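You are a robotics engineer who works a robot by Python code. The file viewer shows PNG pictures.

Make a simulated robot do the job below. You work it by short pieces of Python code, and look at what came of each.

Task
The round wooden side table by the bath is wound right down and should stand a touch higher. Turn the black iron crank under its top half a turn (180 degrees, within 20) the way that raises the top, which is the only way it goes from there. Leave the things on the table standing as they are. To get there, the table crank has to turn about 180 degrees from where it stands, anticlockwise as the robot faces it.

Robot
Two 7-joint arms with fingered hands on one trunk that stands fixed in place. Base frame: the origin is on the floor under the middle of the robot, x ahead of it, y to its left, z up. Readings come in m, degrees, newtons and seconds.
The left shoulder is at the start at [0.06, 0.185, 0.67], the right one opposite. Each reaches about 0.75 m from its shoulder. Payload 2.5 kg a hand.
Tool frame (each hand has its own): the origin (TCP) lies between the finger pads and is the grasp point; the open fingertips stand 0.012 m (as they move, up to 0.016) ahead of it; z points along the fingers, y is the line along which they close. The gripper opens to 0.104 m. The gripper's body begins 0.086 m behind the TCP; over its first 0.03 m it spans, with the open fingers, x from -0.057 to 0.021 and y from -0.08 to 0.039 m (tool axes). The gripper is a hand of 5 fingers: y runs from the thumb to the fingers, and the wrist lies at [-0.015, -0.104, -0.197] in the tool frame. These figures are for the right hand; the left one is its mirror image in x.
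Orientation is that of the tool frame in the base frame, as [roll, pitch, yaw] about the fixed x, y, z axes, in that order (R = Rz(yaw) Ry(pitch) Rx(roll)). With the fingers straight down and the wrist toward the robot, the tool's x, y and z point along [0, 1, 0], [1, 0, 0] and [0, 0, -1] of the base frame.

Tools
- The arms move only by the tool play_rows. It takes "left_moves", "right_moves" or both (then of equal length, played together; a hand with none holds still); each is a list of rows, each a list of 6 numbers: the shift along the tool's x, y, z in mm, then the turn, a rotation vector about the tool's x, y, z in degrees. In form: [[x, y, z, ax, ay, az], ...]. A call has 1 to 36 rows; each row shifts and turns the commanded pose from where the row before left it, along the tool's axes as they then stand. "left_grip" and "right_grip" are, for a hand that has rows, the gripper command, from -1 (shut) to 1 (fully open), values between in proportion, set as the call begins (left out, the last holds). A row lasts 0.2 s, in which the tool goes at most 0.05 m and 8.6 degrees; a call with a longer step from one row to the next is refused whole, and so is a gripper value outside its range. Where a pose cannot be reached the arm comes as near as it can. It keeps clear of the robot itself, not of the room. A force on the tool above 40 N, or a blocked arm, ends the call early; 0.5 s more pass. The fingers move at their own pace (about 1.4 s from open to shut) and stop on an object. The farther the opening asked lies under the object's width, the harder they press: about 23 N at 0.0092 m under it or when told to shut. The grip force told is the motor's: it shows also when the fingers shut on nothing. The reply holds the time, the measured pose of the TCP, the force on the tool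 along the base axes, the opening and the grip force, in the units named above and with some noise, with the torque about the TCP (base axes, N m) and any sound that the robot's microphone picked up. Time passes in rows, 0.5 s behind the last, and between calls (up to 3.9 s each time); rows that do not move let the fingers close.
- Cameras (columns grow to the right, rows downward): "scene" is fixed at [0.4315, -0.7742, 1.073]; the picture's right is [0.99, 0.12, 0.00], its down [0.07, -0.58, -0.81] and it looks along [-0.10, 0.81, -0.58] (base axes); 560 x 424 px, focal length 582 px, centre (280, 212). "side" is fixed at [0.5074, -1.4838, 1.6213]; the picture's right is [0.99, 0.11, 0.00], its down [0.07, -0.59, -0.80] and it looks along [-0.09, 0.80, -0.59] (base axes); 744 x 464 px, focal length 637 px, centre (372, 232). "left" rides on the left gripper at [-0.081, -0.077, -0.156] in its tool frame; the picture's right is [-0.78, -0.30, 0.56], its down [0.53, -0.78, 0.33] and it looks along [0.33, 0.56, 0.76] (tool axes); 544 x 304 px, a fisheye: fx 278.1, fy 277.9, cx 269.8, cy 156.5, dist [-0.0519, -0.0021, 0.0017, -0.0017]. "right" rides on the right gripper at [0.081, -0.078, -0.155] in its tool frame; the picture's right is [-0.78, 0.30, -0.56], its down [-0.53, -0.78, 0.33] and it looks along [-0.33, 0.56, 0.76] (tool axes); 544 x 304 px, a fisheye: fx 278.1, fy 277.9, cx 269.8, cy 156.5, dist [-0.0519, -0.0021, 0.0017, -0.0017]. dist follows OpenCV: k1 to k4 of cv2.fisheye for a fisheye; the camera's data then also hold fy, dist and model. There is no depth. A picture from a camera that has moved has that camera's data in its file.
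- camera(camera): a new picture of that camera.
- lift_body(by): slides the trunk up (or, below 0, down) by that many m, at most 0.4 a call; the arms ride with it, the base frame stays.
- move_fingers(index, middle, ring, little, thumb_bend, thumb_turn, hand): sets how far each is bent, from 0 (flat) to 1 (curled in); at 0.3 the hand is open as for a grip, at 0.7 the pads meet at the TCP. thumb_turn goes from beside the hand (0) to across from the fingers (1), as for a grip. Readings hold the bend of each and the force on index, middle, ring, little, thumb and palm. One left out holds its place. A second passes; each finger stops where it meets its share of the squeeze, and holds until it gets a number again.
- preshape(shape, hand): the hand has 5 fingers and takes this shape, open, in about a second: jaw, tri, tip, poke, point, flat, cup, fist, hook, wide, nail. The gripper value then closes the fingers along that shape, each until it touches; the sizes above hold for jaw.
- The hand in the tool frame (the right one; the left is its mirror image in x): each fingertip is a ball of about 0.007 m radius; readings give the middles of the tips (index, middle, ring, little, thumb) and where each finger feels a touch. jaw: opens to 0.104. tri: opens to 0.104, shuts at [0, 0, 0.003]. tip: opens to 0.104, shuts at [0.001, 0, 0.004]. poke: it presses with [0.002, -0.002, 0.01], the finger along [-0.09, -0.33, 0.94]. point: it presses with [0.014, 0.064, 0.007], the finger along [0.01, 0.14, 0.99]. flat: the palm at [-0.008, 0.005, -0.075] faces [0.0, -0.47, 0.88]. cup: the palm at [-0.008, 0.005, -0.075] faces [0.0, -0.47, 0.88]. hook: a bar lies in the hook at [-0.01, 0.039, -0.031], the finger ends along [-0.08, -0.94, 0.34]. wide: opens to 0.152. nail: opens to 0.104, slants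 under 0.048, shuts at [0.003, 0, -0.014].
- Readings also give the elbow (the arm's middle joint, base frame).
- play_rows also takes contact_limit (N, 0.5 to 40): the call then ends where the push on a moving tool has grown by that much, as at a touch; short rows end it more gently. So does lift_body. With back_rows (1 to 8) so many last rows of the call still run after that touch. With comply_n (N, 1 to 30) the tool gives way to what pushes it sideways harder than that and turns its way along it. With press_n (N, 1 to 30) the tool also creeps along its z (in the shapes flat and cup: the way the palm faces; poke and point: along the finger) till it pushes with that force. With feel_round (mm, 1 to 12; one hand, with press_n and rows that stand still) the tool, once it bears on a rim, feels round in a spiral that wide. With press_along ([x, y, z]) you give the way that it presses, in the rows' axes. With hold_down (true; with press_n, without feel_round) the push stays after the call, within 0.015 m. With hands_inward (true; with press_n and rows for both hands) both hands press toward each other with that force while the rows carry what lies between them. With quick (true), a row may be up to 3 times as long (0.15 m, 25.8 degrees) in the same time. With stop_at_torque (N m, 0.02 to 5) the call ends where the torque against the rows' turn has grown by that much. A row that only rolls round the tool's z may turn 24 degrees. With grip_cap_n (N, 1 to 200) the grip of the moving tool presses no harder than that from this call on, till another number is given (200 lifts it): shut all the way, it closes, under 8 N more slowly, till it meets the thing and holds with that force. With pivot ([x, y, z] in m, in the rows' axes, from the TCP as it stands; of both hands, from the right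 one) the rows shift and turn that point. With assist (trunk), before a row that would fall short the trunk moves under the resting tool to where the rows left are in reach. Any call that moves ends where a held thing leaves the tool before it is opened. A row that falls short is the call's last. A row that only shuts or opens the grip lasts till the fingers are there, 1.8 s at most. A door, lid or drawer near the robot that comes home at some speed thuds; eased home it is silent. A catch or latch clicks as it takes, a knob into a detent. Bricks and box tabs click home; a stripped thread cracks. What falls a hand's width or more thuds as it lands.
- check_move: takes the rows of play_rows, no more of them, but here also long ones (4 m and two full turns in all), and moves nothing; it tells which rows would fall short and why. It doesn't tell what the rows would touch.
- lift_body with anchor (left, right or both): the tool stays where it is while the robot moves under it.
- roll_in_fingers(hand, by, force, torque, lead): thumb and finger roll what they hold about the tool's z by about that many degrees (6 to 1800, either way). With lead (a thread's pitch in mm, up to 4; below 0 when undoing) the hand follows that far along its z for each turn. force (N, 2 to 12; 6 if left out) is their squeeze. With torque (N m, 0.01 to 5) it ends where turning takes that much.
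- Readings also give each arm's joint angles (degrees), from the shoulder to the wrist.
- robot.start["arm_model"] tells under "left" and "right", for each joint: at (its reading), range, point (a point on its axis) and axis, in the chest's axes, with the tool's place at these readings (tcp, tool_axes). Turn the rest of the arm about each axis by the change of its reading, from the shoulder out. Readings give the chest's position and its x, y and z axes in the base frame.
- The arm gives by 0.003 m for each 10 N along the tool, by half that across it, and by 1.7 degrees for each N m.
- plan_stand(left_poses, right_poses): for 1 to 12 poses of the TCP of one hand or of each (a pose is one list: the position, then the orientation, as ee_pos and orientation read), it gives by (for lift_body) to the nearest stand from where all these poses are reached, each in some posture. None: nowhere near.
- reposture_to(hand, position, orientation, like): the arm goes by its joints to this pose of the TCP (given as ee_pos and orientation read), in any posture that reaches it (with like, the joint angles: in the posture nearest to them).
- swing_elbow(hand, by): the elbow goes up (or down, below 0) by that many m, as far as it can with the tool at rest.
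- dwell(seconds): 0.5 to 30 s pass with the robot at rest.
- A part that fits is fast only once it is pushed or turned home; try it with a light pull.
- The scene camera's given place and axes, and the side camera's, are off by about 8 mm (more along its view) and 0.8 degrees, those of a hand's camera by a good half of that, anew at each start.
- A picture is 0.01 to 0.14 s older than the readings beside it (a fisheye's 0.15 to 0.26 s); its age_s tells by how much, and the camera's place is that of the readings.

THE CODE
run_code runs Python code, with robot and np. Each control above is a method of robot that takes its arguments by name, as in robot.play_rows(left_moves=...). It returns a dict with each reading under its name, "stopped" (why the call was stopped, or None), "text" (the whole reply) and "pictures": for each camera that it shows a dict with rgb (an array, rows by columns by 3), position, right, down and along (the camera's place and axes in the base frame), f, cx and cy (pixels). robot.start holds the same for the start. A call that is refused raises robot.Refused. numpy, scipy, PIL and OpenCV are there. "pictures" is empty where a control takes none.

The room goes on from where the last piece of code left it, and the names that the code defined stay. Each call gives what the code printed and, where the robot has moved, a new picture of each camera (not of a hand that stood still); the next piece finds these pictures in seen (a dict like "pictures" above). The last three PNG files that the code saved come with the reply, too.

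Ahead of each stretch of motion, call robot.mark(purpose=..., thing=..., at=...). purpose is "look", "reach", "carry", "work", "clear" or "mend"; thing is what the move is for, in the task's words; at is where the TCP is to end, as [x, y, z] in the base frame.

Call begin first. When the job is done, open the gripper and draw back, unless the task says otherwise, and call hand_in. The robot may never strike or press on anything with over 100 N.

Request:
begin()

```text
The code runs in /workdir/runs/start0.
time_s: 0.0
left_ee_pos: [0.4455, 0.254, 0.5187]
left_orientation: [-180.0, 0.1, 89.9]
left_force: [0.2, -0.6, 0.9]
left_ft_torque: [-0.05, 0.01, 0.0]
left_grip_width: 0.104
left_gripper_force: 0.1
left_shape: jaw
left_bend: [0.3, 0.3, 0.3, 0.3, 0.3, 0.97]
left_finger forces: [0.0, 0.0, 0.1, 0.0, 0.0, 0.0]
left_fingertips: [[-0.0058, 0.0581, 0.0035], [0.0104, 0.0589, 0.0045], [0.0271, 0.0592, 0.0], [0.0425, 0.0573, -0.0184], [0.0, -0.058, 0.0023]]
left_joint angles: [-29.4, 117.9, 28.5, 120.7, 77.4, -49.9, 57.3]
left_elbow: [0.1404, 0.4203, 0.7791]
right_ee_pos: [0.5112, -0.1362, 0.4817]
right_orientation: [-179.9, 0.0, 90.0]
right_force: [0.6, 0.0, 0.3]
right_ft_torque: [-0.02, -0.01, 0.01]
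right_grip_width: 0.1037
right_gripper_force: 0.1
right_shape: jaw
right_bend: [0.3, 0.3, 0.3, 0.3, 0.3, 0.97]
right_finger forces: [0.1, 0.0, 0.0, 0.0, 0.0, 0.0]
right_fingertips: [[0.0061, 0.0587, 0.0035], [-0.0113, 0.0591, 0.004], [-0.0285, 0.0591, -0.0005], [-0.0429, 0.0561, -0.0187], [0.0003, -0.0583, 0.002]]
right_joint angles: [78.7, 44.4, -73.3, 106.7, -127.4, 81.7, -120.0]
right_elbow: [0.2648, -0.3591, 0.633]
trunk travel left (down, up): [-0.225, 0.625]
chest position: [0.0035, 0.0015, 0.6715]
chest axes: [[1.0, -0.0002, -0.0036], [0.0002, 1.0, -0.0006], [0.0036, 0.0006, 1.0]]
at 0 s; pictures: scene, right, left, side
```

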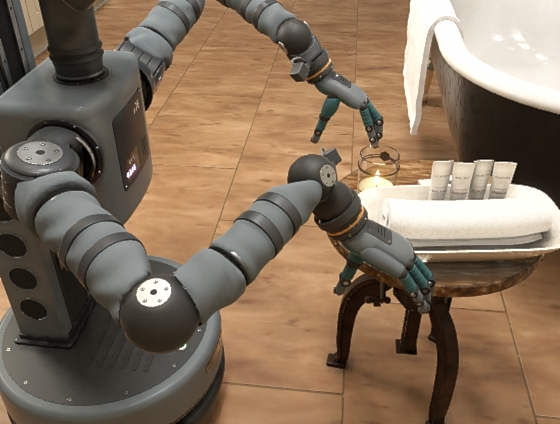

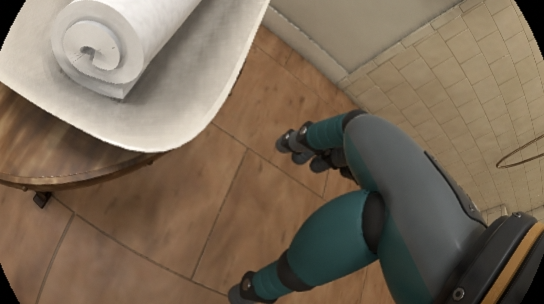

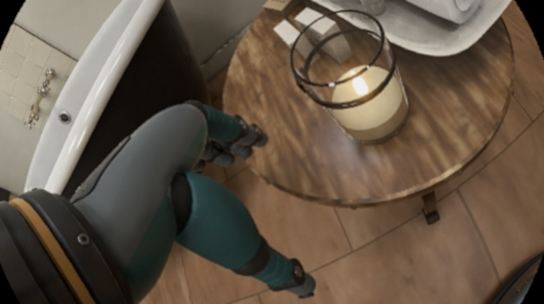

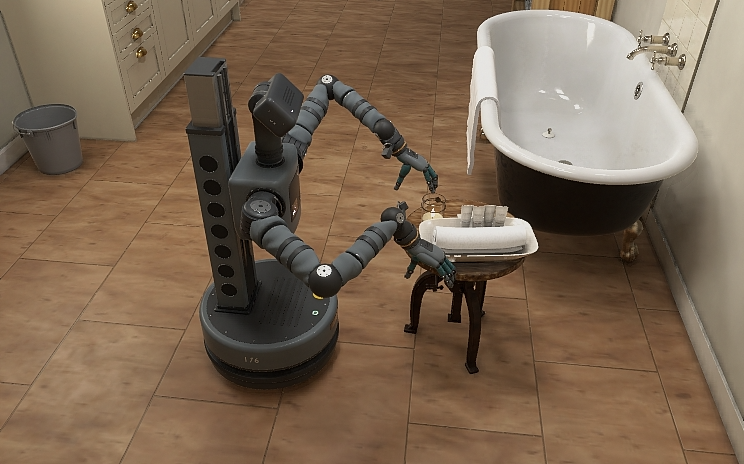

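```python
from PIL import Image
import cv2
print(robot.start.keys())
P=robot.start['pictures']
for k,v in P.items():
    print(k,{a:(b if a!='rgb' else b.shape) for a,b in v.items()})
def crop(p,box,s,name):
    im=Image.fromarray(p['rgb']).crop(box)
    im=im.resize((im.width*s,im.height*s),Image.BICUBIC); im.save(name)
crop(P['scene'],(310,220,470,424),5,'a.png')
crop(P['side'],(390,230,540,390),6,'b.png')
print(robot.start['arm_model'])
```

```text
dict_keys(['stopped', 'text', 'time_s', 'left_ee_pos', 'left_orientation', 'left_force', 'left_ft_torque', 'left_grip_width', 'left_gripper_force', 'left_shape', 'left_bend', 'left_finger forces', 'left_fingertips', 'left_joint angles', 'left_elbow', 'right_ee_pos', 'right_orientation', 'right_force', 'right_ft_torque', 'right_grip_width', 'right_gripper_force', 'right_shape', 'right_bend', 'right_finger forces', 'right_fingertips', 'right_joint angles', 'right_elbow', 'trunk travel left (down, up)', 'chest position', 'chest axes', 'pictures', 'arm_model'])
scene {'position': array([ 0.4315, -0.7742,  1.073 ]), 'right': array([0.9926, 0.1213, 0.    ]), 'down': array([ 0.0707, -0.5782, -0.8128]), 'along': array([-0.0986,  0.8068, -0.5825]), 'f': 582.5, 'cx': 280.0, 'cy': 212.0, 'age_s': 0.082, 'rgb': (424, 560, 3)}
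right {'position': array([ 0.4333, -0.0545,  0.637 ]), 'right': array([ 0.2969, -0.7751,  0.5578]), 'down': array([-0.7765, -0.5359, -0.3314]), 'along': array([ 0.5557, -0.3347, -0.761 ]), 'f': 278.1, 'cx': 269.8, 'cy': 156.5, 'fy': 277.9, 'dist': array([-0.0519, -0.0021,  0.0017, -0.0017]), 'model': 'fisheye', 'age_s': 0.219, 'rgb': (304, 544, 3)}
left {'position': array([0.3677, 0.1736, 0.6753]), 'right': array([-0.2955, -0.777 , -0.5558]), 'down': array([-0.7776,  0.5336, -0.3325]), 'along': array([ 0.5549,  0.3339, -0.762 ]), 'f': 278.1, 'cx': 269.8, 'cy': 156.5, 'fy': 277.9, 'dist': array([-0.0519, -0.0021,  0.0017, -0.0017]), 'model': 'fisheye', 'age_s': 0.218, 'rgb': (304, 544, 3)}
side {'position': array([ 0.5074, -1.4838,  1.6213]), 'right': array([0.9938, 0.1113, 0.    ]), 'down': array([ 0.0661, -0.5899, -0.8047]), 'along': array([-0.0896,  0.7997, -0.5936]), 'f': 637.4, 'cx': 372.0, 'cy': 232.0, 'age_s': 0.092, 'rgb': (464, 744, 3)}
{'left': {'at': [-29.45, 117.93, 28.55, 120.7, 77.43, -49.92, 57.34], 'range': [[-66.0, 170.0], [-23.0, 147.0], [-147.0, 147.0], [2.0, 144.0], [-164.0, 164.0], [-115.0, 115.0], [-172.0, 172.0]], 'point': [[0.0576, 0.1244, 0.0002], [0.0576, 0.1846, 0.0003], [0.0761, 0.2562, 0.0334], [0.1389, 0.4186, 0.1095], [0.2114, 0.379, 0.0946], [0.3362, 0.2675, 0.0493], [0.3696, 0.2675, 0.0056]], 'axis': [[0.0, -1.0, -0.0006], [0.8725, 0.0003, -0.4885], [-0.2288, -0.8833, -0.4092], [0.0378, 0.412, -0.9104], [-0.7196, 0.6434, 0.2612], [-0.6685, -0.5401, -0.5113], [-0.607, -0.0009, 0.7947]], 'slides': [False, False, False, False, False, False, False], 'tcp': [0.442, 0.2527, -0.1472], 'tool_axes': [[-0.001, 1.0, 0.0004], [1.0, 0.001, 0.0066], [0.0066, 0.0004, -1.0]]}, 'right': {'at': [78.71, 44.39, -73.28, 106.7, -127.41, 81.75, -120.05], 'range':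 [[-66.0, 170.0], [-23.0, 147.0], [-147.0, 147.0], [2.0, 144.0], [-164.0, 164.0], [-115.0, 115.0], [-172.0, 172.0]], 'point': [[0.0576, -0.1252, 0.0001], [0.0576, -0.1854, 0.0001], [0.1144, -0.242, -0.0111], [0.2612, -0.3605, -0.0341], [0.318, -0.3001, -0.0206], [0.4014, -0.1516, 0.0119], [0.4348, -0.1516, -0.0319]], 'axis': [[0.0, -1.0, -0.0006], [-0.1923, 0.0005, -0.9813], [0.7013, -0.6994, -0.1378], [-0.0133, -0.2061, 0.9784], [0.4811, 0.8565, 0.187], [-0.6882, 0.5011, -0.5247], [0.6066, 0.0005, -0.795]], 'slides': [False, False, False, False, False, False, False], 'tcp': [0.507, -0.1365, -0.1848], 'tool_axes': [[0.0, 1.0, 0.0006], [1.0, 0.0, 0.006], [0.006, 0.0006, -1.0]]}}
at 0 s; pictures: a.png, b.png
```

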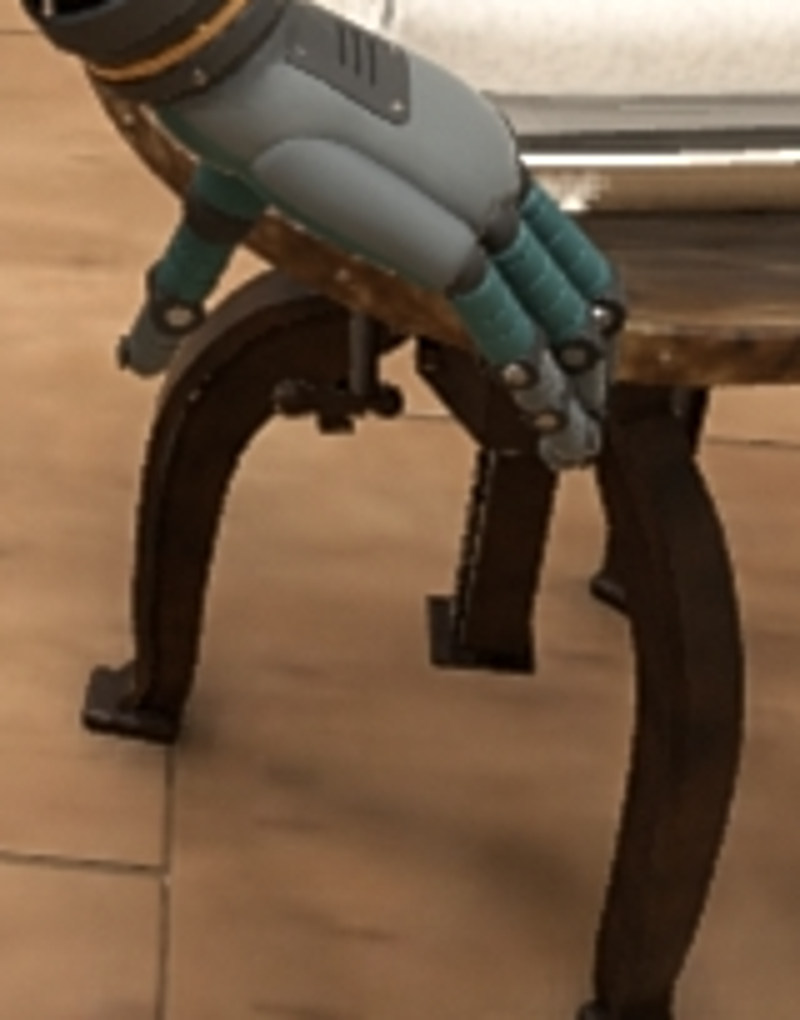

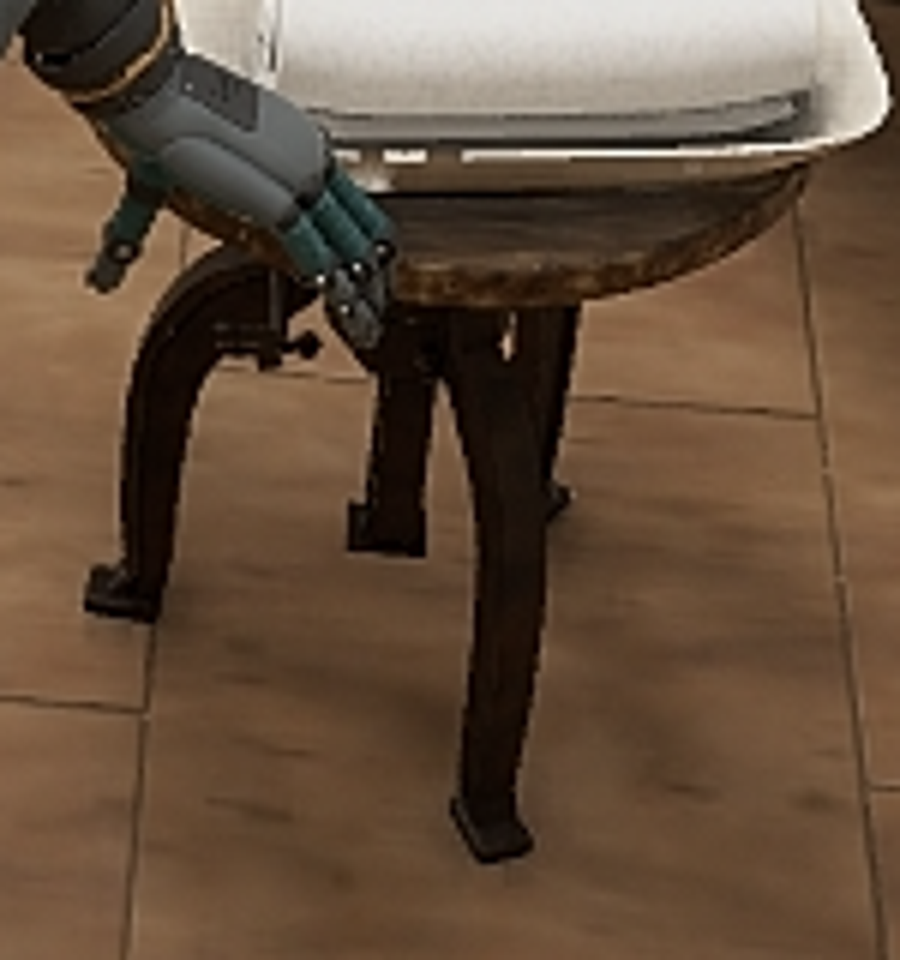

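```python
def getcam(c):
    r=robot.camera(camera=c)
    return r['pictures'][c]
def avg(c,n=8):
    ps=[getcam(c) for i in range(n)]
    p=dict(ps[0]); p['rgb']=np.mean([q['rgb'].astype(float) for q in ps],0)
    return p
def crop(p,box,s,name,g=0.55,grid=None):
    a=(np.clip(p['rgb']/255.,0,1)**g*255)
    x0,y0,x1,y1=box
    a=a[y0:y1,x0:x1].astype(np.float32)
    a=np.clip(cv2.resize(a,None,fx=s,fy=s,interpolation=cv2.INTER_CUBIC),0,255).astype(np.uint8)
    if grid:
        for x in range((x0//grid+1)*grid,x1,grid):
            X=int((x-x0+.5)*s); cv2.line(a,(X,0),(X,8),(0,255,0),1); cv2.putText(a,str(x),(X-10,20),0,0.4,(0,255,0),1)
        for y in range((y0//grid+1)*grid,y1,grid):
            Y=int((y-y0+.5)*s); cv2.line(a,(0,Y),(8,Y),(0,255,0),1); cv2.putText(a,str(y),(10,Y+4),0,0.4,(0,255,0),1)
    Image.fromarray(a).save(name)
    return a
S=avg('scene');D=avg('side')
crop(S,(345,260,425,330),12,'a.png',0.5,10)
crop(D,(410,255,480,315),14,'b.png',0.5,10)
```

```text
at 0 s; pictures: a.png, b.png
```

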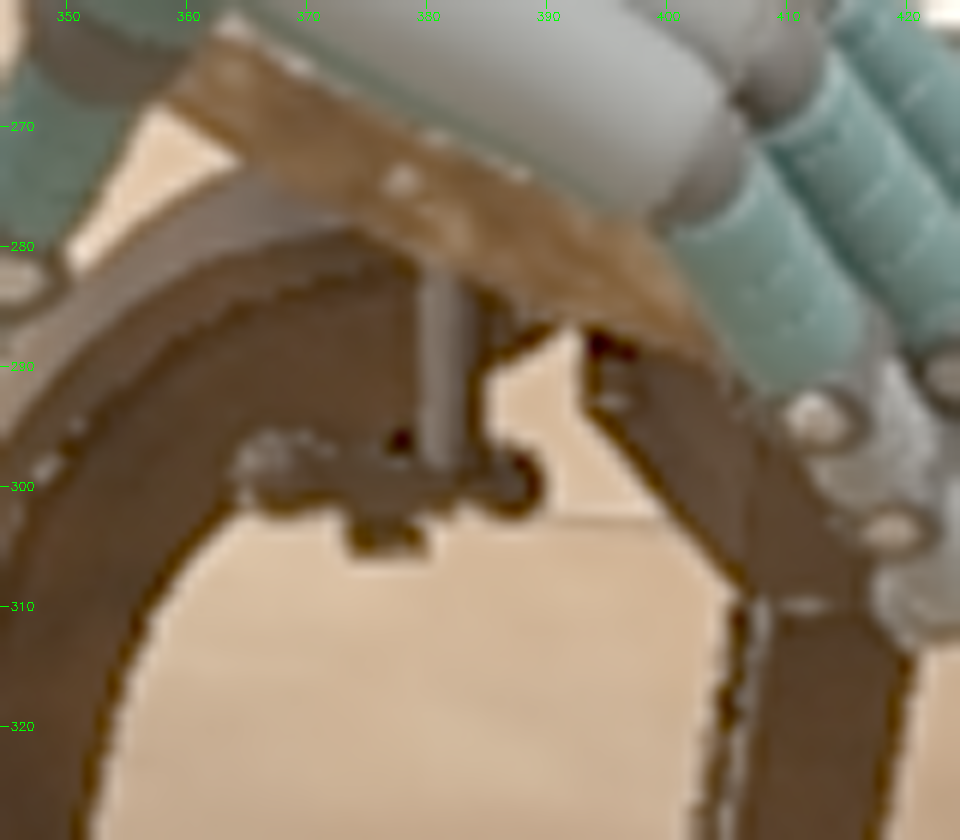

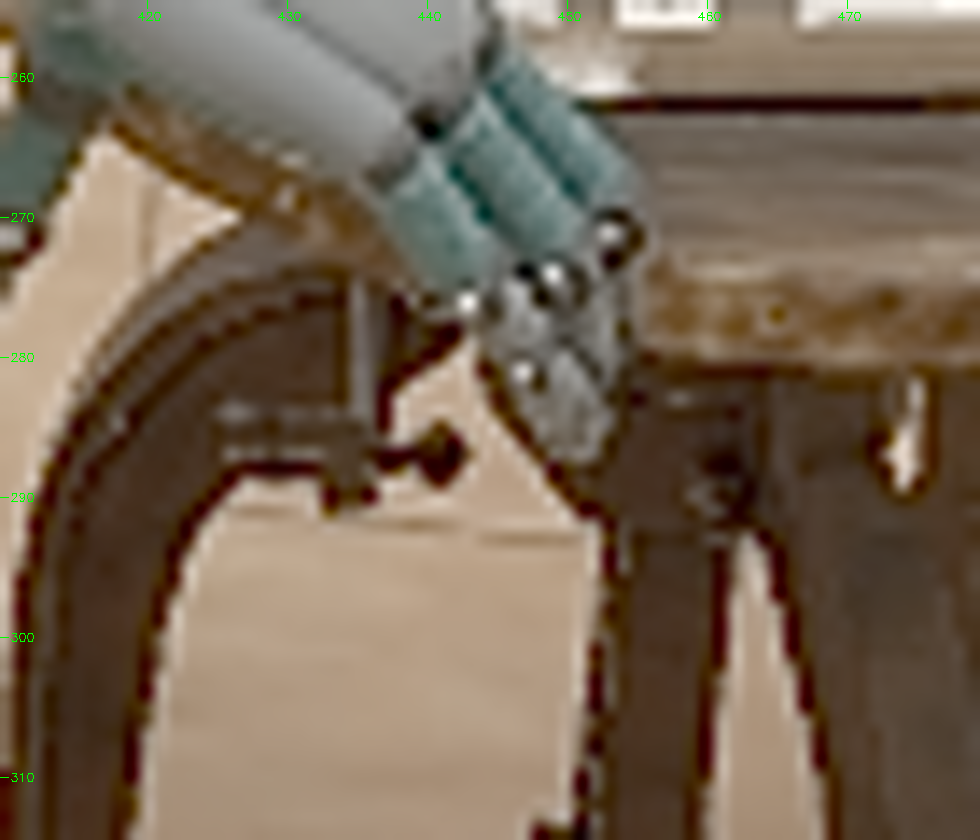

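```python
def ray(p,u,v):
    if p.get('model')=='fisheye':
        K=np.array([[p['f'],0,p['cx']],[0,p['fy'],p['cy']],[0,0,1]])
        x=(u-p['cx'])/p['f']; y=(v-p['cy'])/p['fy']; td=np.hypot(x,y); t=td; k=p['dist']
        for i in range(30):
            t=td/(1+k[0]*t**2+k[1]*t**4+k[2]*t**6+k[3]*t**8)
        d=np.array([x/td*np.sin(t),y/td*np.sin(t),np.cos(t)])
    else:
        d=np.array([(u-p['cx'])/p['f'],(v-p['cy'])/p['f'],1])
    d=d[0]*p['right']+d[1]*p['down']+d[2]*p['along']
    return np.array(p['position']),d/np.linalg.norm(d)
def proj(p,X):
    d=np.array(X)-p['position']; c=np.array([d@p['right'],d@p['down'],d@p['along']])
    if p.get('model')=='fisheye':
        r=np.hypot(c[0],c[1]); t=np.arctan2(r,c[2]); k=p['dist']
        td=t*(1+k[0]*t**2+k[1]*t**4+k[2]*t**6+k[3]*t**8)
        return np.array([p['cx']+p['f']*td*c[0]/r,p['cy']+p['fy']*td*c[1]/r])
    return np.array([p['cx']+p['f']*c[0]/c[2],p['cy']+p['f']*c[1]/c[2]])
def onz(p,u,v,z):
    o,d=ray(p,u,v); return o+d*(z-o[2])/d[2]
def tri(obs):
    A=np.zeros((3,3));b=np.zeros(3)
    rs=[ray(*o) for o in obs]
    for o,d in rs:
        M=np.eye(3)-np.outer(d,d);A+=M;b+=M@o
    X=np.linalg.solve(A,b)
    return X,[np.linalg.norm(np.cross(X-o,d)) for o,d in rs]
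np.set_printoptions(precision=4,suppress=True)
L0=avg('left',4);R0=avg('right',4)
print('foot1',onz(S,336,363,0.005),onz(D,410.5,329,0.005),onz(L0,432,218,0.005),onz(R0,41,200,.005))
print('foot2',onz(D,472,370,0.005))
print('foot3',onz(D,481,313,0.005),onz(S,434,337,0.005))
print('colfoot',tri([(S,406,349),(D,454.5,319)]))
print('crank bottom',tri([(S,376.5,305),(D,434,290)]))
print('knob end',tri([(S,366,298.5),(D,426,285.5)]))
print('right ball',tri([(S,387,300),(D,441,287)]))
for z in [0.2,0.25,0.3,0.35]:
    print(z,onz(S,376.5,305,z),onz(D,434,290,z))
crop(L0,(200,0,544,304),3,'a.png',0.8,20)
crop(R0,(0,0,300,304),3,'b.png',0.8,20)
crop(S,(310,130,560,424),4,'c.png',0.7,20)
```

```text
foot1 [0.4519 0.126  0.005 ] [0.4634 0.1338 0.005 ] [0.447  0.1389 0.005 ] [0.4481 0.1382 0.005 ]
foot2 [ 0.6771 -0.0325  0.005 ]
foot3 [0.7135 0.2438 0.005 ] [0.6841 0.2344 0.005 ]
colfoot (array([0.6124, 0.1625, 0.0381]), [np.float64(0.004395329483539199), np.float64(0.00439532948353936)])
crank bottom (array([0.534 , 0.1831, 0.1488]), [np.float64(0.0036491550468743324), np.float64(0.0036491550468742613)])
knob end (array([0.506 , 0.1485, 0.1978]), [np.float64(0.002710069739960179), np.float64(0.002710069739960041)])
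right ball (array([0.5583, 0.2091, 0.1421]), [np.float64(0.0035083876175046203), np.float64(0.003508387617504579)])
0.2 [0.526  0.1261 0.2   ] [0.5353 0.1294 0.2   ]
0.25 [0.5206 0.0746 0.25  ] [0.5343 0.0726 0.25  ]
0.3 [0.5152 0.023  0.3   ] [0.5333 0.0159 0.3   ]
0.35 [ 0.5098 -0.0286  0.35  ] [ 0.5323 -0.0409  0.35  ]
at 0 s; pictures: a.png, b.png, c.png
```

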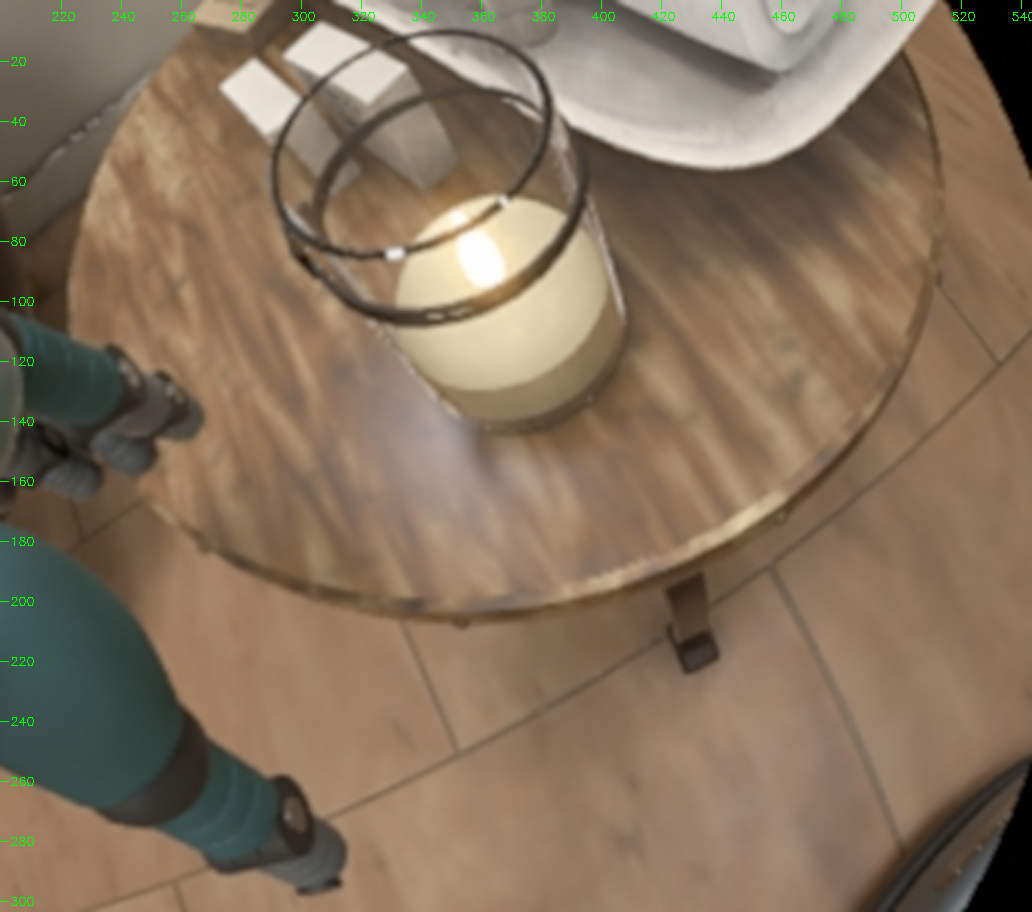

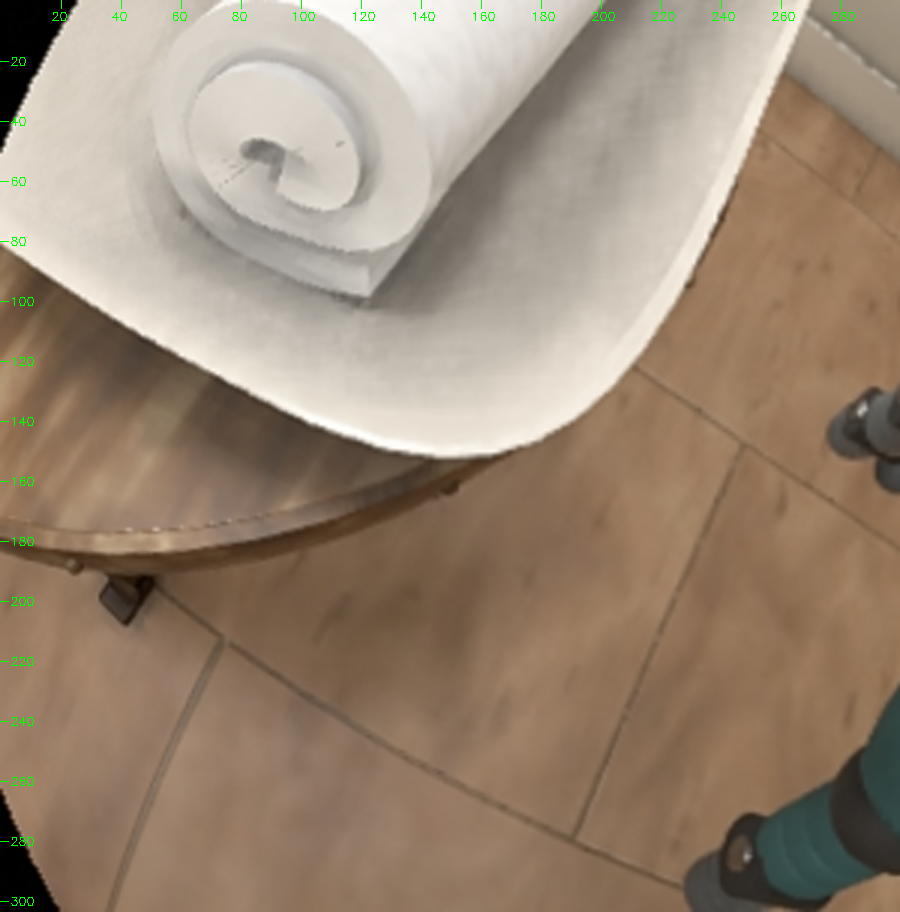

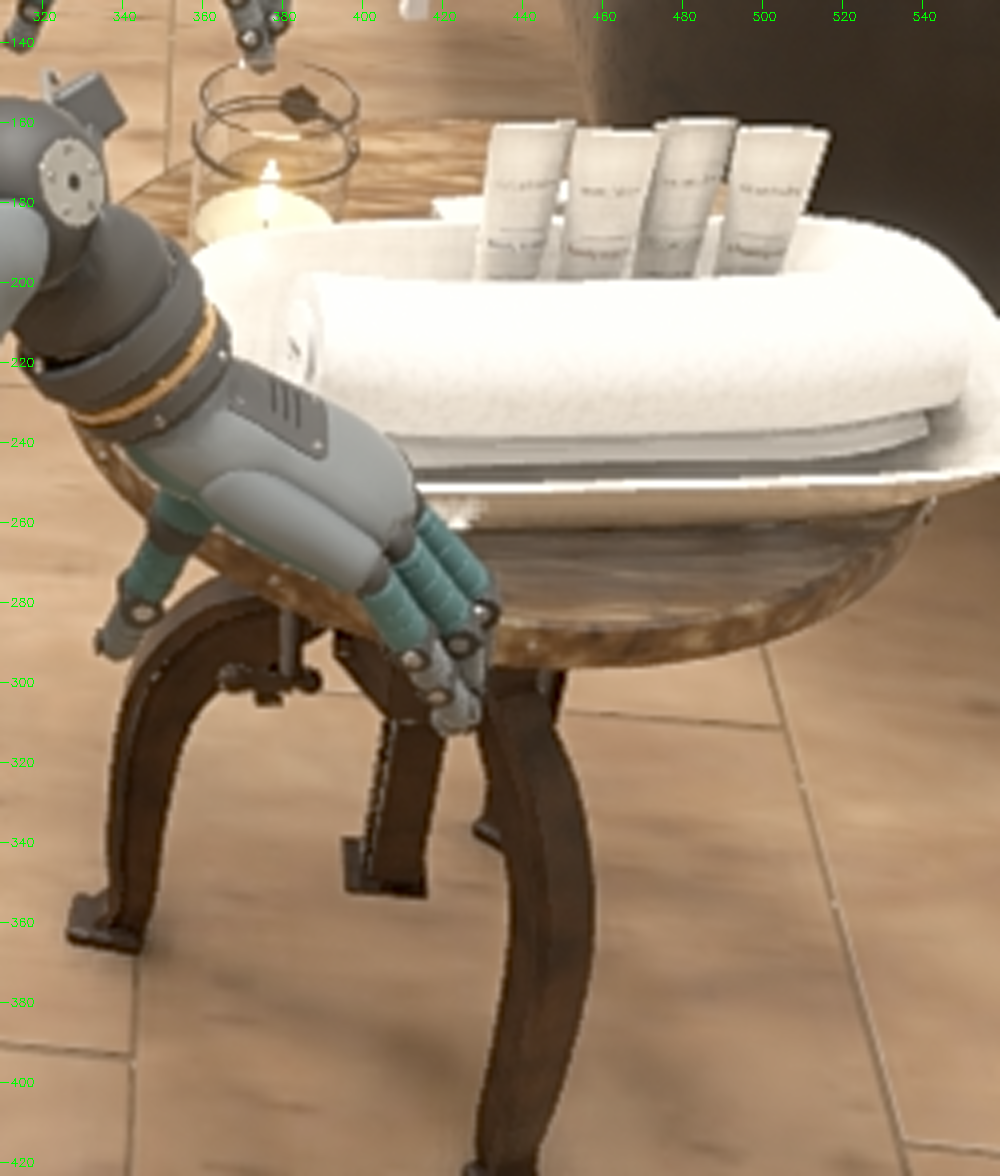

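```python
from scipy.optimize import least_squares
Lp=[(200+x/3,y/3) for x,y in [(68,310),(80,220),(140,95),(145,505),(250,565),(400,603),(550,595),(700,540),(800,470),(880,385),(930,270),(938,170),(910,60)]]
Rp=[(x/3,y/3) for x,y in [(0,540),(130,548),(250,533),(400,485)]]
Sp=[(310+x/4,130+y/4) for x,y in [(520,625),(650,625),(780,598),(870,550),(400,120),(130,200)]]
Dp=[(390+x/6,230+y/6) for x,y in [(420,268),(550,270),(700,235),(780,185)]]
def res(q):
    r=[]
    for p,pts in [(L0,Lp),(R0,Rp),(S,Sp),(D,Dp)]:
        for u,v in pts:
            X=onz(p,u,v,q[2]); r.append(np.hypot(X[0]-q[0],X[1]-q[1])-q[3])
    return np.array(r)
f=least_squares(res,[.6,.12,.42,.2]);print(f.x,res(f.x))
```

```text
[0.6117 0.1195 0.4477 0.1954] [ 0.0018  0.0008 -0.0032  0.0028 -0.0014 -0.0018 -0.0019 -0.003  -0.0037
 -0.0023 -0.0019 -0.0011  0.0008  0.0048  0.0022  0.0013  0.0003  0.0004
 -0.0027 -0.0055 -0.008   0.0002  0.0048  0.0024  0.0035  0.0051  0.0052]
at 0 s; pictures: none, as the robot has not moved
```

```python
from scipy.spatial.transform import Rotation as Rot
AM=robot.start['arm_model']
C0=np.array(robot.start['chest position']); CA=np.array(robot.start['chest axes']).T
def fk(hand,q,dz=0):
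    m=AM[hand]; R=np.eye(3); t=np.zeros(3); pts=[]
    for i in range(7):
        p=np.array(m['point'][i]); a=np.array(m['axis'][i]); a=a/np.linalg.norm(a)
        pts.append(R@p+t)
        Ri=Rot.from_rotvec(a*np.radians(q[i]-m['at'][i])).as_matrix()
        t=R@(p-Ri@p)+t; R=R@Ri
    X=R@np.array(m['tcp'])+t; T=R@np.array(m['tool_axes']).T
    c=C0+[0,0,dz]
    return CA@X+c, CA@T, [CA@p+c for p in pts]
print(fk('right',AM['right']['at']))
def ik(hand,X,T,q0,dz=0,w=0.0005):
    rg=np.array(AM[hand]['range'])
    def r(q):
        x,t,_=fk(hand,q,dz)
        return np.r_[(x-X)*100,Rot.from_matrix(t@T.T).as_rotvec()*20,(q-q0)*w]
    f=least_squares(r,np.clip(q0,rg[:,0]+3,rg[:,1]-3),bounds=(rg[:,0]+2,rg[:,1]-2))
    return f.x,np.linalg.norm(f.fun[:6])
def frame(z,y):
    z=np.array(z,float);z/=np.linalg.norm(z);y=np.array(y,float);y-=z*(y@z);y/=np.linalg.norm(y)
    return np.c_[np.cross(y,z),y,z]
def eul(T): return Rot.from_matrix(T).as_euler('xyz',degrees=True)
qR=np.array(AM['right']['at'])
for nm,z,y in [('a',[1,0,0],[0,1,0]),('a30',[.87,.5,0],[-.5,.87,0]),('c',[1,0,0],[0,0,1]),('ac',[1,0,0],[0,1,1]),('ad',[1,0,0],[0,1,-1]),('d',[1,0,0],[0,0,-1]),('b',[1,0,0],[0,-1,0]),('yside',[0,1,0],[1,0,0]),('yside_up',[0,1,0],[0,0,1]),('diag',[.7,.7,-.3],[1,-1,0])]:
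    T=frame(z,y)
    for dz in [0,-.15]:
        q,e=ik('right',np.array([.49,.05,.30]),T,qR,dz)
        print(nm,dz,q.round(0),round(e,2),fk('right',q,dz)[2][3],fk('right',q,dz)[2][5])
# robot base
for z in [0.1,0.15,0.2,0.25]:
    print(z,onz(D,338,305,z),onz(D,201,312,z),onz(D,268,357,z),onz(S,222,330,z))
```

```text
(array([ 0.5098, -0.1352,  0.485 ]), array([[ 0.0002,  1.    ,  0.0024],
       [ 1.    , -0.0002, -0.    ],
       [ 0.    ,  0.0024, -1.    ]]), [array([ 0.0611, -0.1237,  0.6715]), array([ 0.0611, -0.1839,  0.6715]), array([ 0.1178, -0.2405,  0.6601]), array([ 0.2645, -0.3591,  0.6367]), array([ 0.3214, -0.2987,  0.6499]), array([ 0.4049, -0.1502,  0.682 ]), array([ 0.4382, -0.1502,  0.6381])])
a 0 [  87.  -21. -145.   86. -162.   74. -131.] 12.4 [ 0.3086 -0.0783  0.6419] [0.2821 0.0708 0.4359]
a -0.15 [ 116.  -21. -145.  112. -162.   81. -115.] 7.87 [ 0.2917 -0.0765  0.6139] [0.2683 0.0267 0.381 ]
a30 0 [  87.   14. -128.   75. -162.   -9. -170.] 16.3 [ 0.326  -0.2326  0.6451] [ 0.4444 -0.0688  0.4884]
a30 -0.15 [ 105.   29. -122.  104. -162.    3. -170.] 12.28 [ 0.3003 -0.2986  0.5754] [ 0.3991 -0.0914  0.4627]
c 0 [  71.  -21. -145.   71. -162.  113.  -30.] 14.39 [ 0.2897 -0.0765  0.5742] [0.2686 0.0855 0.3773]
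c -0.15 [  94.  -21. -145.   91. -162.  113.  -32.] 9.39 [ 0.3095 -0.0765  0.5241] [0.2888 0.0662 0.3128]
ac 0 [  84.  -21. -145.   86. -162.   96.  -81.] 16.09 [ 0.3062 -0.0765  0.631 ] [0.2694 0.0725 0.4264]
ac -0.15 [ 107.  -21. -145.  109. -162.  105.  -71.] 10.45 [ 0.3025 -0.0765  0.5801] [0.2592 0.034  0.3535]
ad 0 [  87.  -15. -145.   88. -162.   62. -170.] 5.43 [ 0.3181 -0.1045  0.6409] [0.2959 0.0435 0.4335]
ad -0.15 [ 117.  -14. -145.  113. -162.   62. -159.] 1.8 [ 0.2995 -0.1062  0.6234] [0.2894 0.0092 0.3954]
d 0 [  69.   -8. -129.   78. -162.   74.  126.] 0.0 [ 0.305  -0.133   0.5658] [0.2927 0.065  0.4044]
d -0.15 [  72.    5.  -98.  103. -162.   95.  100.] 0.0 [ 0.3174 -0.1877  0.4344] [0.2927 0.065  0.4044]
b 0 [  54.  -21. -139.   49. -162.  104.   50.] 4.91 [ 0.2528 -0.0748  0.5146] [0.2764 0.1015 0.3309]
b -0.15 [  80.  -21. -133.   72. -148.  113.   48.] 3.67 [ 0.3015 -0.0735  0.4642] [0.3032 0.1231 0.3007]
yside 0 [  40.   16.  -90.   41. -140.  -46.  -73.] 0.0 [ 0.2318 -0.2376  0.4684] [ 0.3856 -0.1473  0.285 ]
yside -0.15 [  46.   37.  -78.   89. -124.  -16.  -91.] 0.0 [ 0.2274 -0.331   0.3666] [ 0.3856 -0.1473  0.285 ]
yside_up 0 [  42.    2.  -87.    9. -157.  -93. -137.] 8.46 [ 0.2443 -0.1745  0.4724] [ 0.4175 -0.1656  0.2845]
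yside_up -0.15 [  54.    1.  -94.    9. -146. -101. -126.] 1.72 [ 0.2785 -0.1676  0.361 ] [ 0.484  -0.1522  0.2096]
diag 0 [  -8.  -21.  -11.   78. -131.   -8. -170.] 0.43 [ 0.0472 -0.0836  0.4204] [ 0.2791 -0.0148  0.3371]
diag -0.15 [ 103.   -9. -145.  111. -162.   89.   50.] 0.8 [ 0.3228 -0.1313  0.5663] [ 0.2778 -0.0034  0.3494]
0.1 [0.2078 0.1272 0.1   ] [-0.2546  0.0401  0.1   ] [ 0.0239 -0.1357  0.1   ] [0.193  0.1082 0.1   ]
0.15 [0.2177 0.0743 0.15  ] [-0.2296 -0.0099  0.15  ] [ 0.0398 -0.18    0.15  ] [0.2053 0.0629 0.15  ]
0.2 [0.2275 0.0213 0.2   ] [-0.2045 -0.06    0.2   ] [ 0.0557 -0.2243  0.2   ] [0.2175 0.0175 0.2   ]
0.25 [ 0.2374 -0.0316  0.25  ] [-0.1795 -0.1101  0.25  ] [ 0.0716 -0.2686  0.25  ] [ 0.2298 -0.0278  0.25  ]
at 0 s; pictures: none, as the robot has not moved
```

```python
rng=np.random.default_rng(0)
def margin(hand,q):
    rg=np.array(AM[hand]['range']); return np.min(np.minimum(q-rg[:,0],rg[:,1]-q))
def ikms(hand,X,T,dz=0,n=8):
    rg=np.array(AM[hand]['range']); out=[]
    q0=np.array(AM[hand]['at'])
    for i in range(n):
        s=q0 if i==0 else np.r_[rng.uniform(0,60),rng.uniform(10,70),rng.uniform(-90,0),rng.uniform(50,110),rng.uniform(-150,150),rng.uniform(-60,60),rng.uniform(-150,150)]
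        q,e=ik(hand,X,T,s,dz)
        if e<0.1: out.append(q)
    return out
import time
t=time.time()
for roll in range(0,360,45):
    y=[0,np.cos(np.radians(roll)),np.sin(np.radians(roll))]
    T=frame([1,0,0],y)
    for dz in [-.15]:
        o=ikms('right',np.array([.49,.05,.30]),T,dz,6)
        o.sort(key=lambda q:-margin('right',q))
        print(roll,np.round(y,2),dz,[(q.round(0).tolist(),round(margin('right',q))) for q in o[:3]])
print(time.time()-t)
```

```text
0 [0. 1. 0.] -0.15 [([28.0, 26.0, -66.0, 109.0, -44.0, -31.0, -12.0], 35), ([4.0, 7.0, -35.0, 109.0, 6.0, -18.0, -88.0], 30), ([-0.0, 1.0, -30.0, 109.0, -158.0, 20.0, 70.0], 6)]
45 [0.   0.71 0.71] -0.15 [([-4.0, -8.0, -24.0, 91.0, -19.0, 25.0, -41.0], 15)]
90 [0. 0. 1.] -0.15 [([25.0, 3.0, -74.0, 69.0, 73.0, 80.0, -62.0], 26), ([34.0, 5.0, -89.0, 69.0, -93.0, -90.0, 116.0], 25), ([35.0, 5.0, -89.0, 69.0, -92.0, -90.0, 116.0], 25)]
135 [ 0.   -0.71  0.71] -0.15 [([14.0, -20.0, -47.0, 54.0, 60.0, 84.0, -24.0], 3), ([14.0, -21.0, -46.0, 54.0, 59.0, 84.0, -23.0], 2), ([14.0, -21.0, -45.0, 54.0, 58.0, 83.0, -23.0], 2)]
180 [ 0. -1.  0.] -0.15 [([25.0, -21.0, -61.0, 61.0, 102.0, 100.0, -0.0], 2)]
225 [ 0.   -0.71 -0.71] -0.15 [([74.0, -12.0, -109.0, 81.0, -156.0, 113.0, 72.0], 2), ([73.0, -12.0, -109.0, 81.0, -157.0, 113.0, 72.0], 2), ([73.0, -12.0, -109.0, 81.0, -157.0, 113.0, 72.0], 2)]
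270 [ 0. -0. -1.] -0.15 [([28.0, -5.0, -57.0, 103.0, 157.0, 92.0, 53.0], 7), ([13.0, -17.0, -43.0, 103.0, -38.0, -82.0, -145.0], 6), ([73.0, 5.0, -99.0, 103.0, -161.0, 94.0, 101.0], 3)]
315 [ 0.    0.71 -0.71] -0.15 [([20.0, 7.0, -49.0, 114.0, -8.0, -62.0, -99.0], 30), ([34.0, 17.0, -64.0, 114.0, -6.0, -65.0, -79.0], 30), ([52.0, 22.0, -82.0, 114.0, -4.0, -66.0, -59.0], 30)]
10.942001581192017
at 0 s; pictures: none, as the robot has not moved
```

```python
from scipy.spatial.transform import Slerp
def pose(r,h='right'):
    return np.array(r[h+'_ee_pos']),Rot.from_euler('xyz',r[h+'_orientation'],degrees=True).as_matrix()
def rows_from(X,T,poses):
    rows=[]
    for X1,T1 in poses:
        rows.append(list(np.r_[T.T@(X1-X)*1000,Rot.from_matrix(T.T@T1).as_rotvec(degrees=True)]))
        X,T=X1,T1
    return [[float(v) for v in r] for r in rows]
def bez(Ps,s):
    Ps=[np.array(p,float) for p in Ps]
    while len(Ps)>1: Ps=[a*(1-s)+b*s for a,b in zip(Ps[:-1],Ps[1:])]
    return Ps[0]
def path(Ps,T0,T1,n,ease=0.5):
    sl=Slerp([0,1],Rot.from_matrix([T0,T1])); out=[]
    for i in range(1,n+1):
        u=i/n; s=(1-ease)*u+ease*(3*u*u-2*u**3)
        out.append((bez(Ps,s),sl(s).as_matrix()))
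    return out
Xc,Tc=pose(robot.start)
Ta=frame([1,0.15,0],[0,1,0])
Xl=np.array([0.40,-0.02,0.335])
ps=path([Xc,[0.43,-0.15,0.39],Xl],Tc,Ta,20)
q=qR.copy()
for X,T in ps[::2]+[ps[-1]]:
    q,e=ik('right',X,T,q,0,0.002); _,_,pts=fk('right',q)
    tips=[X+T@np.array(p) for p in [[0.006,.074,.011],[-.058,.074,0],[0,-.068,.01],[.081,-.078,-.155]]]
    print(X,q.round(0),round(e,2),pts[3],[(round(np.hypot(t[0]-.612,t[1]-.12),3),round(t[2],3)) for t in tips])
rows=rows_from(Xc,Tc,ps)
print(robot.check_move(right_moves=rows)['text'])
```

```text
[ 0.5066 -0.1369  0.4765] [  78.   46.  -75.  109. -131.   80. -120.] 0.0 [ 0.2602 -0.3632  0.6329] [(np.float64(0.25), np.float64(0.468)), (np.float64(0.313), np.float64(0.481)), (np.float64(0.312), np.float64(0.464)), (np.float64(0.259), np.float64(0.626))]
[ 0.4947 -0.1375  0.4628] [  75.   48.  -78.  117. -140.   78. -121.] 0.0 [ 0.2494 -0.3728  0.6251] [(np.float64(0.246), np.float64(0.461)), (np.float64(0.306), np.float64(0.48)), (np.float64(0.325), np.float64(0.444)), (np.float64(0.285), np.float64(0.595))]
[ 0.4803 -0.1359  0.446 ] [  71.   51.  -83.  125. -155.   76. -121.] 0.0 [ 0.237  -0.3813  0.6137] [(np.float64(0.239), np.float64(0.451)), (np.float64(0.293), np.float64(0.478)), (np.float64(0.337), np.float64(0.421)), (np.float64(0.319), np.float64(0.553))]
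[ 0.465  -0.1306  0.4274] [ 116.   30. -143.  129. -162.   67.  -82.] 1.54 [ 0.2826 -0.3103  0.7622] [(np.float64(0.23), np.float64(0.439)), (np.float64(0.275), np.float64(0.474)), (np.float64(0.347), np.float64(0.398)), (np.float64(0.356), np.float64(0.502))]
[ 0.4499 -0.1207  0.4085] [ 112.   16. -145.  130. -162.   80.  -81.] 4.43 [ 0.3107 -0.2461  0.7557] [(np.float64(0.22), np.float64(0.424)), (np.float64(0.253), np.float64(0.469)), (np.float64(0.351), np.float64(0.377)), (np.float64(0.391), np.float64(0.447))]
[ 0.4361 -0.1062  0.3902] [ 106.    4. -145.  129. -162.   93.  -84.] 6.89 [ 0.3257 -0.1906  0.7279] [(np.float64(0.213), np.float64(0.406)), (np.float64(0.234), np.float64(0.459)), (np.float64(0.347), np.float64(0.36)), (np.float64(0.418), np.float64(0.393))]
[ 0.4241 -0.0878  0.3734] [ 101.   -5. -145.  127. -162.  100.  -92.] 9.13 [ 0.3276 -0.1503  0.705 ] [(np.float64(0.21), np.float64(0.387)), (np.float64(0.221), np.float64(0.446)), (np.float64(0.337), np.float64(0.348)), (np.float64(0.434), np.float64(0.344))]
[ 0.4143 -0.0669  0.3589] [  98.  -11. -145.  125. -162.  102. -101.] 11.15 [ 0.3233 -0.1204  0.6929] [(np.float64(0.212), np.float64(0.367)), (np.float64(0.217), np.float64(0.43)), (np.float64(0.322), np.float64(0.341)), (np.float64(0.44), np.float64(0.305))]
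[ 0.4069 -0.0458  0.347 ] [  98.  -16. -145.  123. -162.  101. -109.] 12.78 [ 0.3171 -0.0977  0.689 ] [(np.float64(0.215), np.float64(0.349)), (np.float64(0.221), np.float64(0.414)), (np.float64(0.304), np.float64(0.337)), (np.float64(0.438), np.float64(0.277))]
[ 0.4018 -0.0273  0.3382] [  98.  -20. -145.  122. -162.   99. -116.] 13.95 [ 0.3109 -0.0813  0.6895] [(np.float64(0.22), np.float64(0.335)), (np.float64(0.229), np.float64(0.399)), (np.float64(0.288), np.float64(0.335)), (np.float64(0.431), np.float64(0.26))]
[ 0.4   -0.02   0.335] [  98.  -21. -145.  122. -162.   97. -119.] 14.35 [ 0.3088 -0.0765  0.6904] [(np.float64(0.222), np.float64(0.329)), (np.float64(0.233), np.float64(0.393)), (np.float64(0.281), np.float64(0.335)), (np.float64(0.428), np.float64(0.254))]
right hand would fall short: row 7, 8, 9, 10, 11, 12, 13, 14, 15, 16, 17, 18, 19, 20 (row 7: joint 5 at its end (1 is at the shoulder); short by 0.011 m and 6.0 degrees; another posture of the arm reaches the last pose; with assist the robot looks for a place from which the rows are in reach)
right fingertips at the last pose, as now bent (base frame): [[0.393, 0.038, 0.329], [0.394, 0.039, 0.346], [0.39, 0.038, 0.363], [0.372, 0.033, 0.378], [0.41, -0.078, 0.335]]
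at 0 s; pictures: scene, side
```

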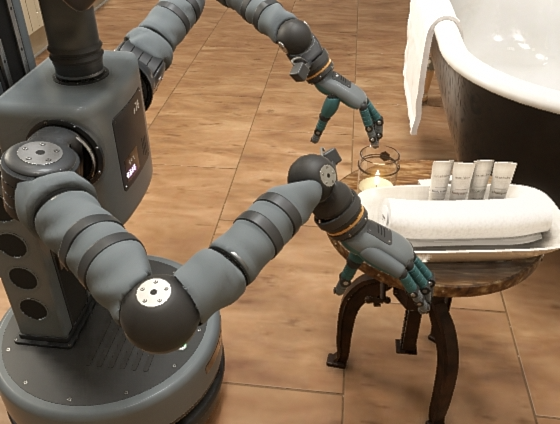

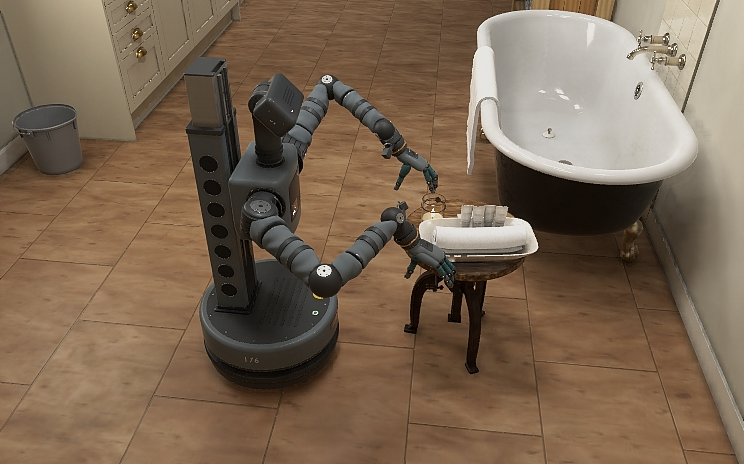

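```python
HP=[np.array(p) for p in [[0.006,.074,.011],[-.058,.074,0],[0,-.068,.01],[.081,-.078,-.155],[.024,.04,-.07],[-.058,.04,-.07],[-.058,-.08,-.1],[.024,-.08,-.1],[-.015,-.104,-.197]]]
def clear_table(p):
    # top plus things on it, as a cylinder z 0.42..0.6
    dr=np.hypot(p[0]-.612,p[1]-.12)-0.205; dz=max(0.42-p[2],p[2]-0.60)
    return np.hypot(max(dr,0),max(dz,0)) if (dr>0 or dz>0) else max(dr,dz)
def simj(q0,q1,n=12,dz=0):
    for s in np.linspace(0,1,n+1):
        q=q0+(q1-q0)*s; X,T,pts=fk('right',q,dz)
        print(round(s,2),X,T[:,2].round(2),'clr',round(min(clear_table(X+T@p) for p in HP),3),'wrist',pts[5],'elb',pts[3])
Xl=np.array([0.39,-0.04,0.335]); Ta=frame([1,0.2,0],[0,1,0])
for seed in [[28,26,-66,109,-44,-31,-12],[35,20,-80,90,-70,-40,0],[10,15,-45,90,-20,-20,-60],[0,1,-30,109,-158,20,70]]:
    q,e=ik('right',Xl,Ta,np.array(seed,float),0); print(q.round(0),round(e,3),margin('right',q))
q1,e=ik('right',Xl,Ta,np.array([28,26,-66,109,-44,-31,-12.]),0)
simj(qR,q1)
```

```text
[  33.   49. -100.  103. -103.  -44.   55.] 0.0 40.68789442038431
[  36.   49. -103.  103. -102.  -46.   54.] 0.0 40.6877745696943
[-13.  33. -35. 103. -13.  20. -59.] 0.0 40.691346864587416
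[  -5.   40.  -47.  103. -159.  -20.   92.] 0.0 5.490385763802635
0.0 [ 0.5098 -0.1352  0.485 ] [ 0. -0. -1.] clr 0.034 wrist [ 0.4049 -0.1502  0.682 ] elb [ 0.2645 -0.3591  0.6367]
0.08 [ 0.5044 -0.0951  0.4562] [-0.03  0.27 -0.96] clr 0.012 wrist [ 0.4054 -0.1511  0.6489] elb [ 0.2606 -0.3603  0.6229]
0.17 [ 0.4949 -0.0582  0.4348] [-0.06  0.52 -0.85] clr 0.006 wrist [ 0.4027 -0.1523  0.6157] elb [ 0.2557 -0.3615  0.6095]
0.25 [ 0.4834 -0.0266  0.4204] [-0.07  0.74 -0.67] clr 0.004 wrist [ 0.3969 -0.1538  0.5829] elb [ 0.25   -0.3627  0.5965]
0.33 [ 0.4718 -0.0019  0.4115] [-0.03  0.89 -0.45] clr 0.003 wrist [ 0.3879 -0.1556  0.5507] elb [ 0.2433 -0.364   0.584 ]
0.42 [0.4613 0.0151 0.406 ] [ 0.05  0.98 -0.21] clr 0.003 wrist [ 0.3758 -0.1578  0.5194] elb [ 0.2358 -0.3652  0.5721]
0.5 [0.4524 0.0241 0.4017] [0.18 0.98 0.01] clr -0.003 wrist [ 0.3608 -0.1602  0.4893] elb [ 0.2275 -0.3665  0.5608]
0.58 [0.4447 0.0256 0.3966] [0.35 0.92 0.18] clr -0.005 wrist [ 0.3429 -0.163   0.4608] elb [ 0.2184 -0.3678  0.5502]
0.67 [0.4373 0.0205 0.3891] [0.53 0.8  0.28] clr -0.001 wrist [ 0.3223 -0.1661  0.434 ] elb [ 0.2087 -0.3691  0.5403]
0.75 [0.4292 0.0101 0.3788] [0.7  0.65 0.31] clr 0.012 wrist [ 0.2992 -0.1694  0.4094] elb [ 0.1983 -0.3704  0.5312]
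0.83 [ 0.419  -0.0042  0.3657] [0.84 0.48 0.26] clr 0.037 wrist [ 0.2738 -0.173   0.387 ] elb [ 0.1873 -0.3717  0.5229]
0.92 [ 0.4061 -0.0212  0.3506] [0.93 0.32 0.15] clr 0.056 wrist [ 0.2463 -0.1769  0.3672] elb [ 0.1758 -0.373   0.5155]
1.0 [ 0.39  -0.04   0.335] [ 0.98  0.2  -0.  ] clr 0.054 wrist [ 0.217  -0.1811  0.35  ] elb [ 0.1639 -0.3744  0.5089]
at 0 s; pictures: none, as the robot has not moved
```

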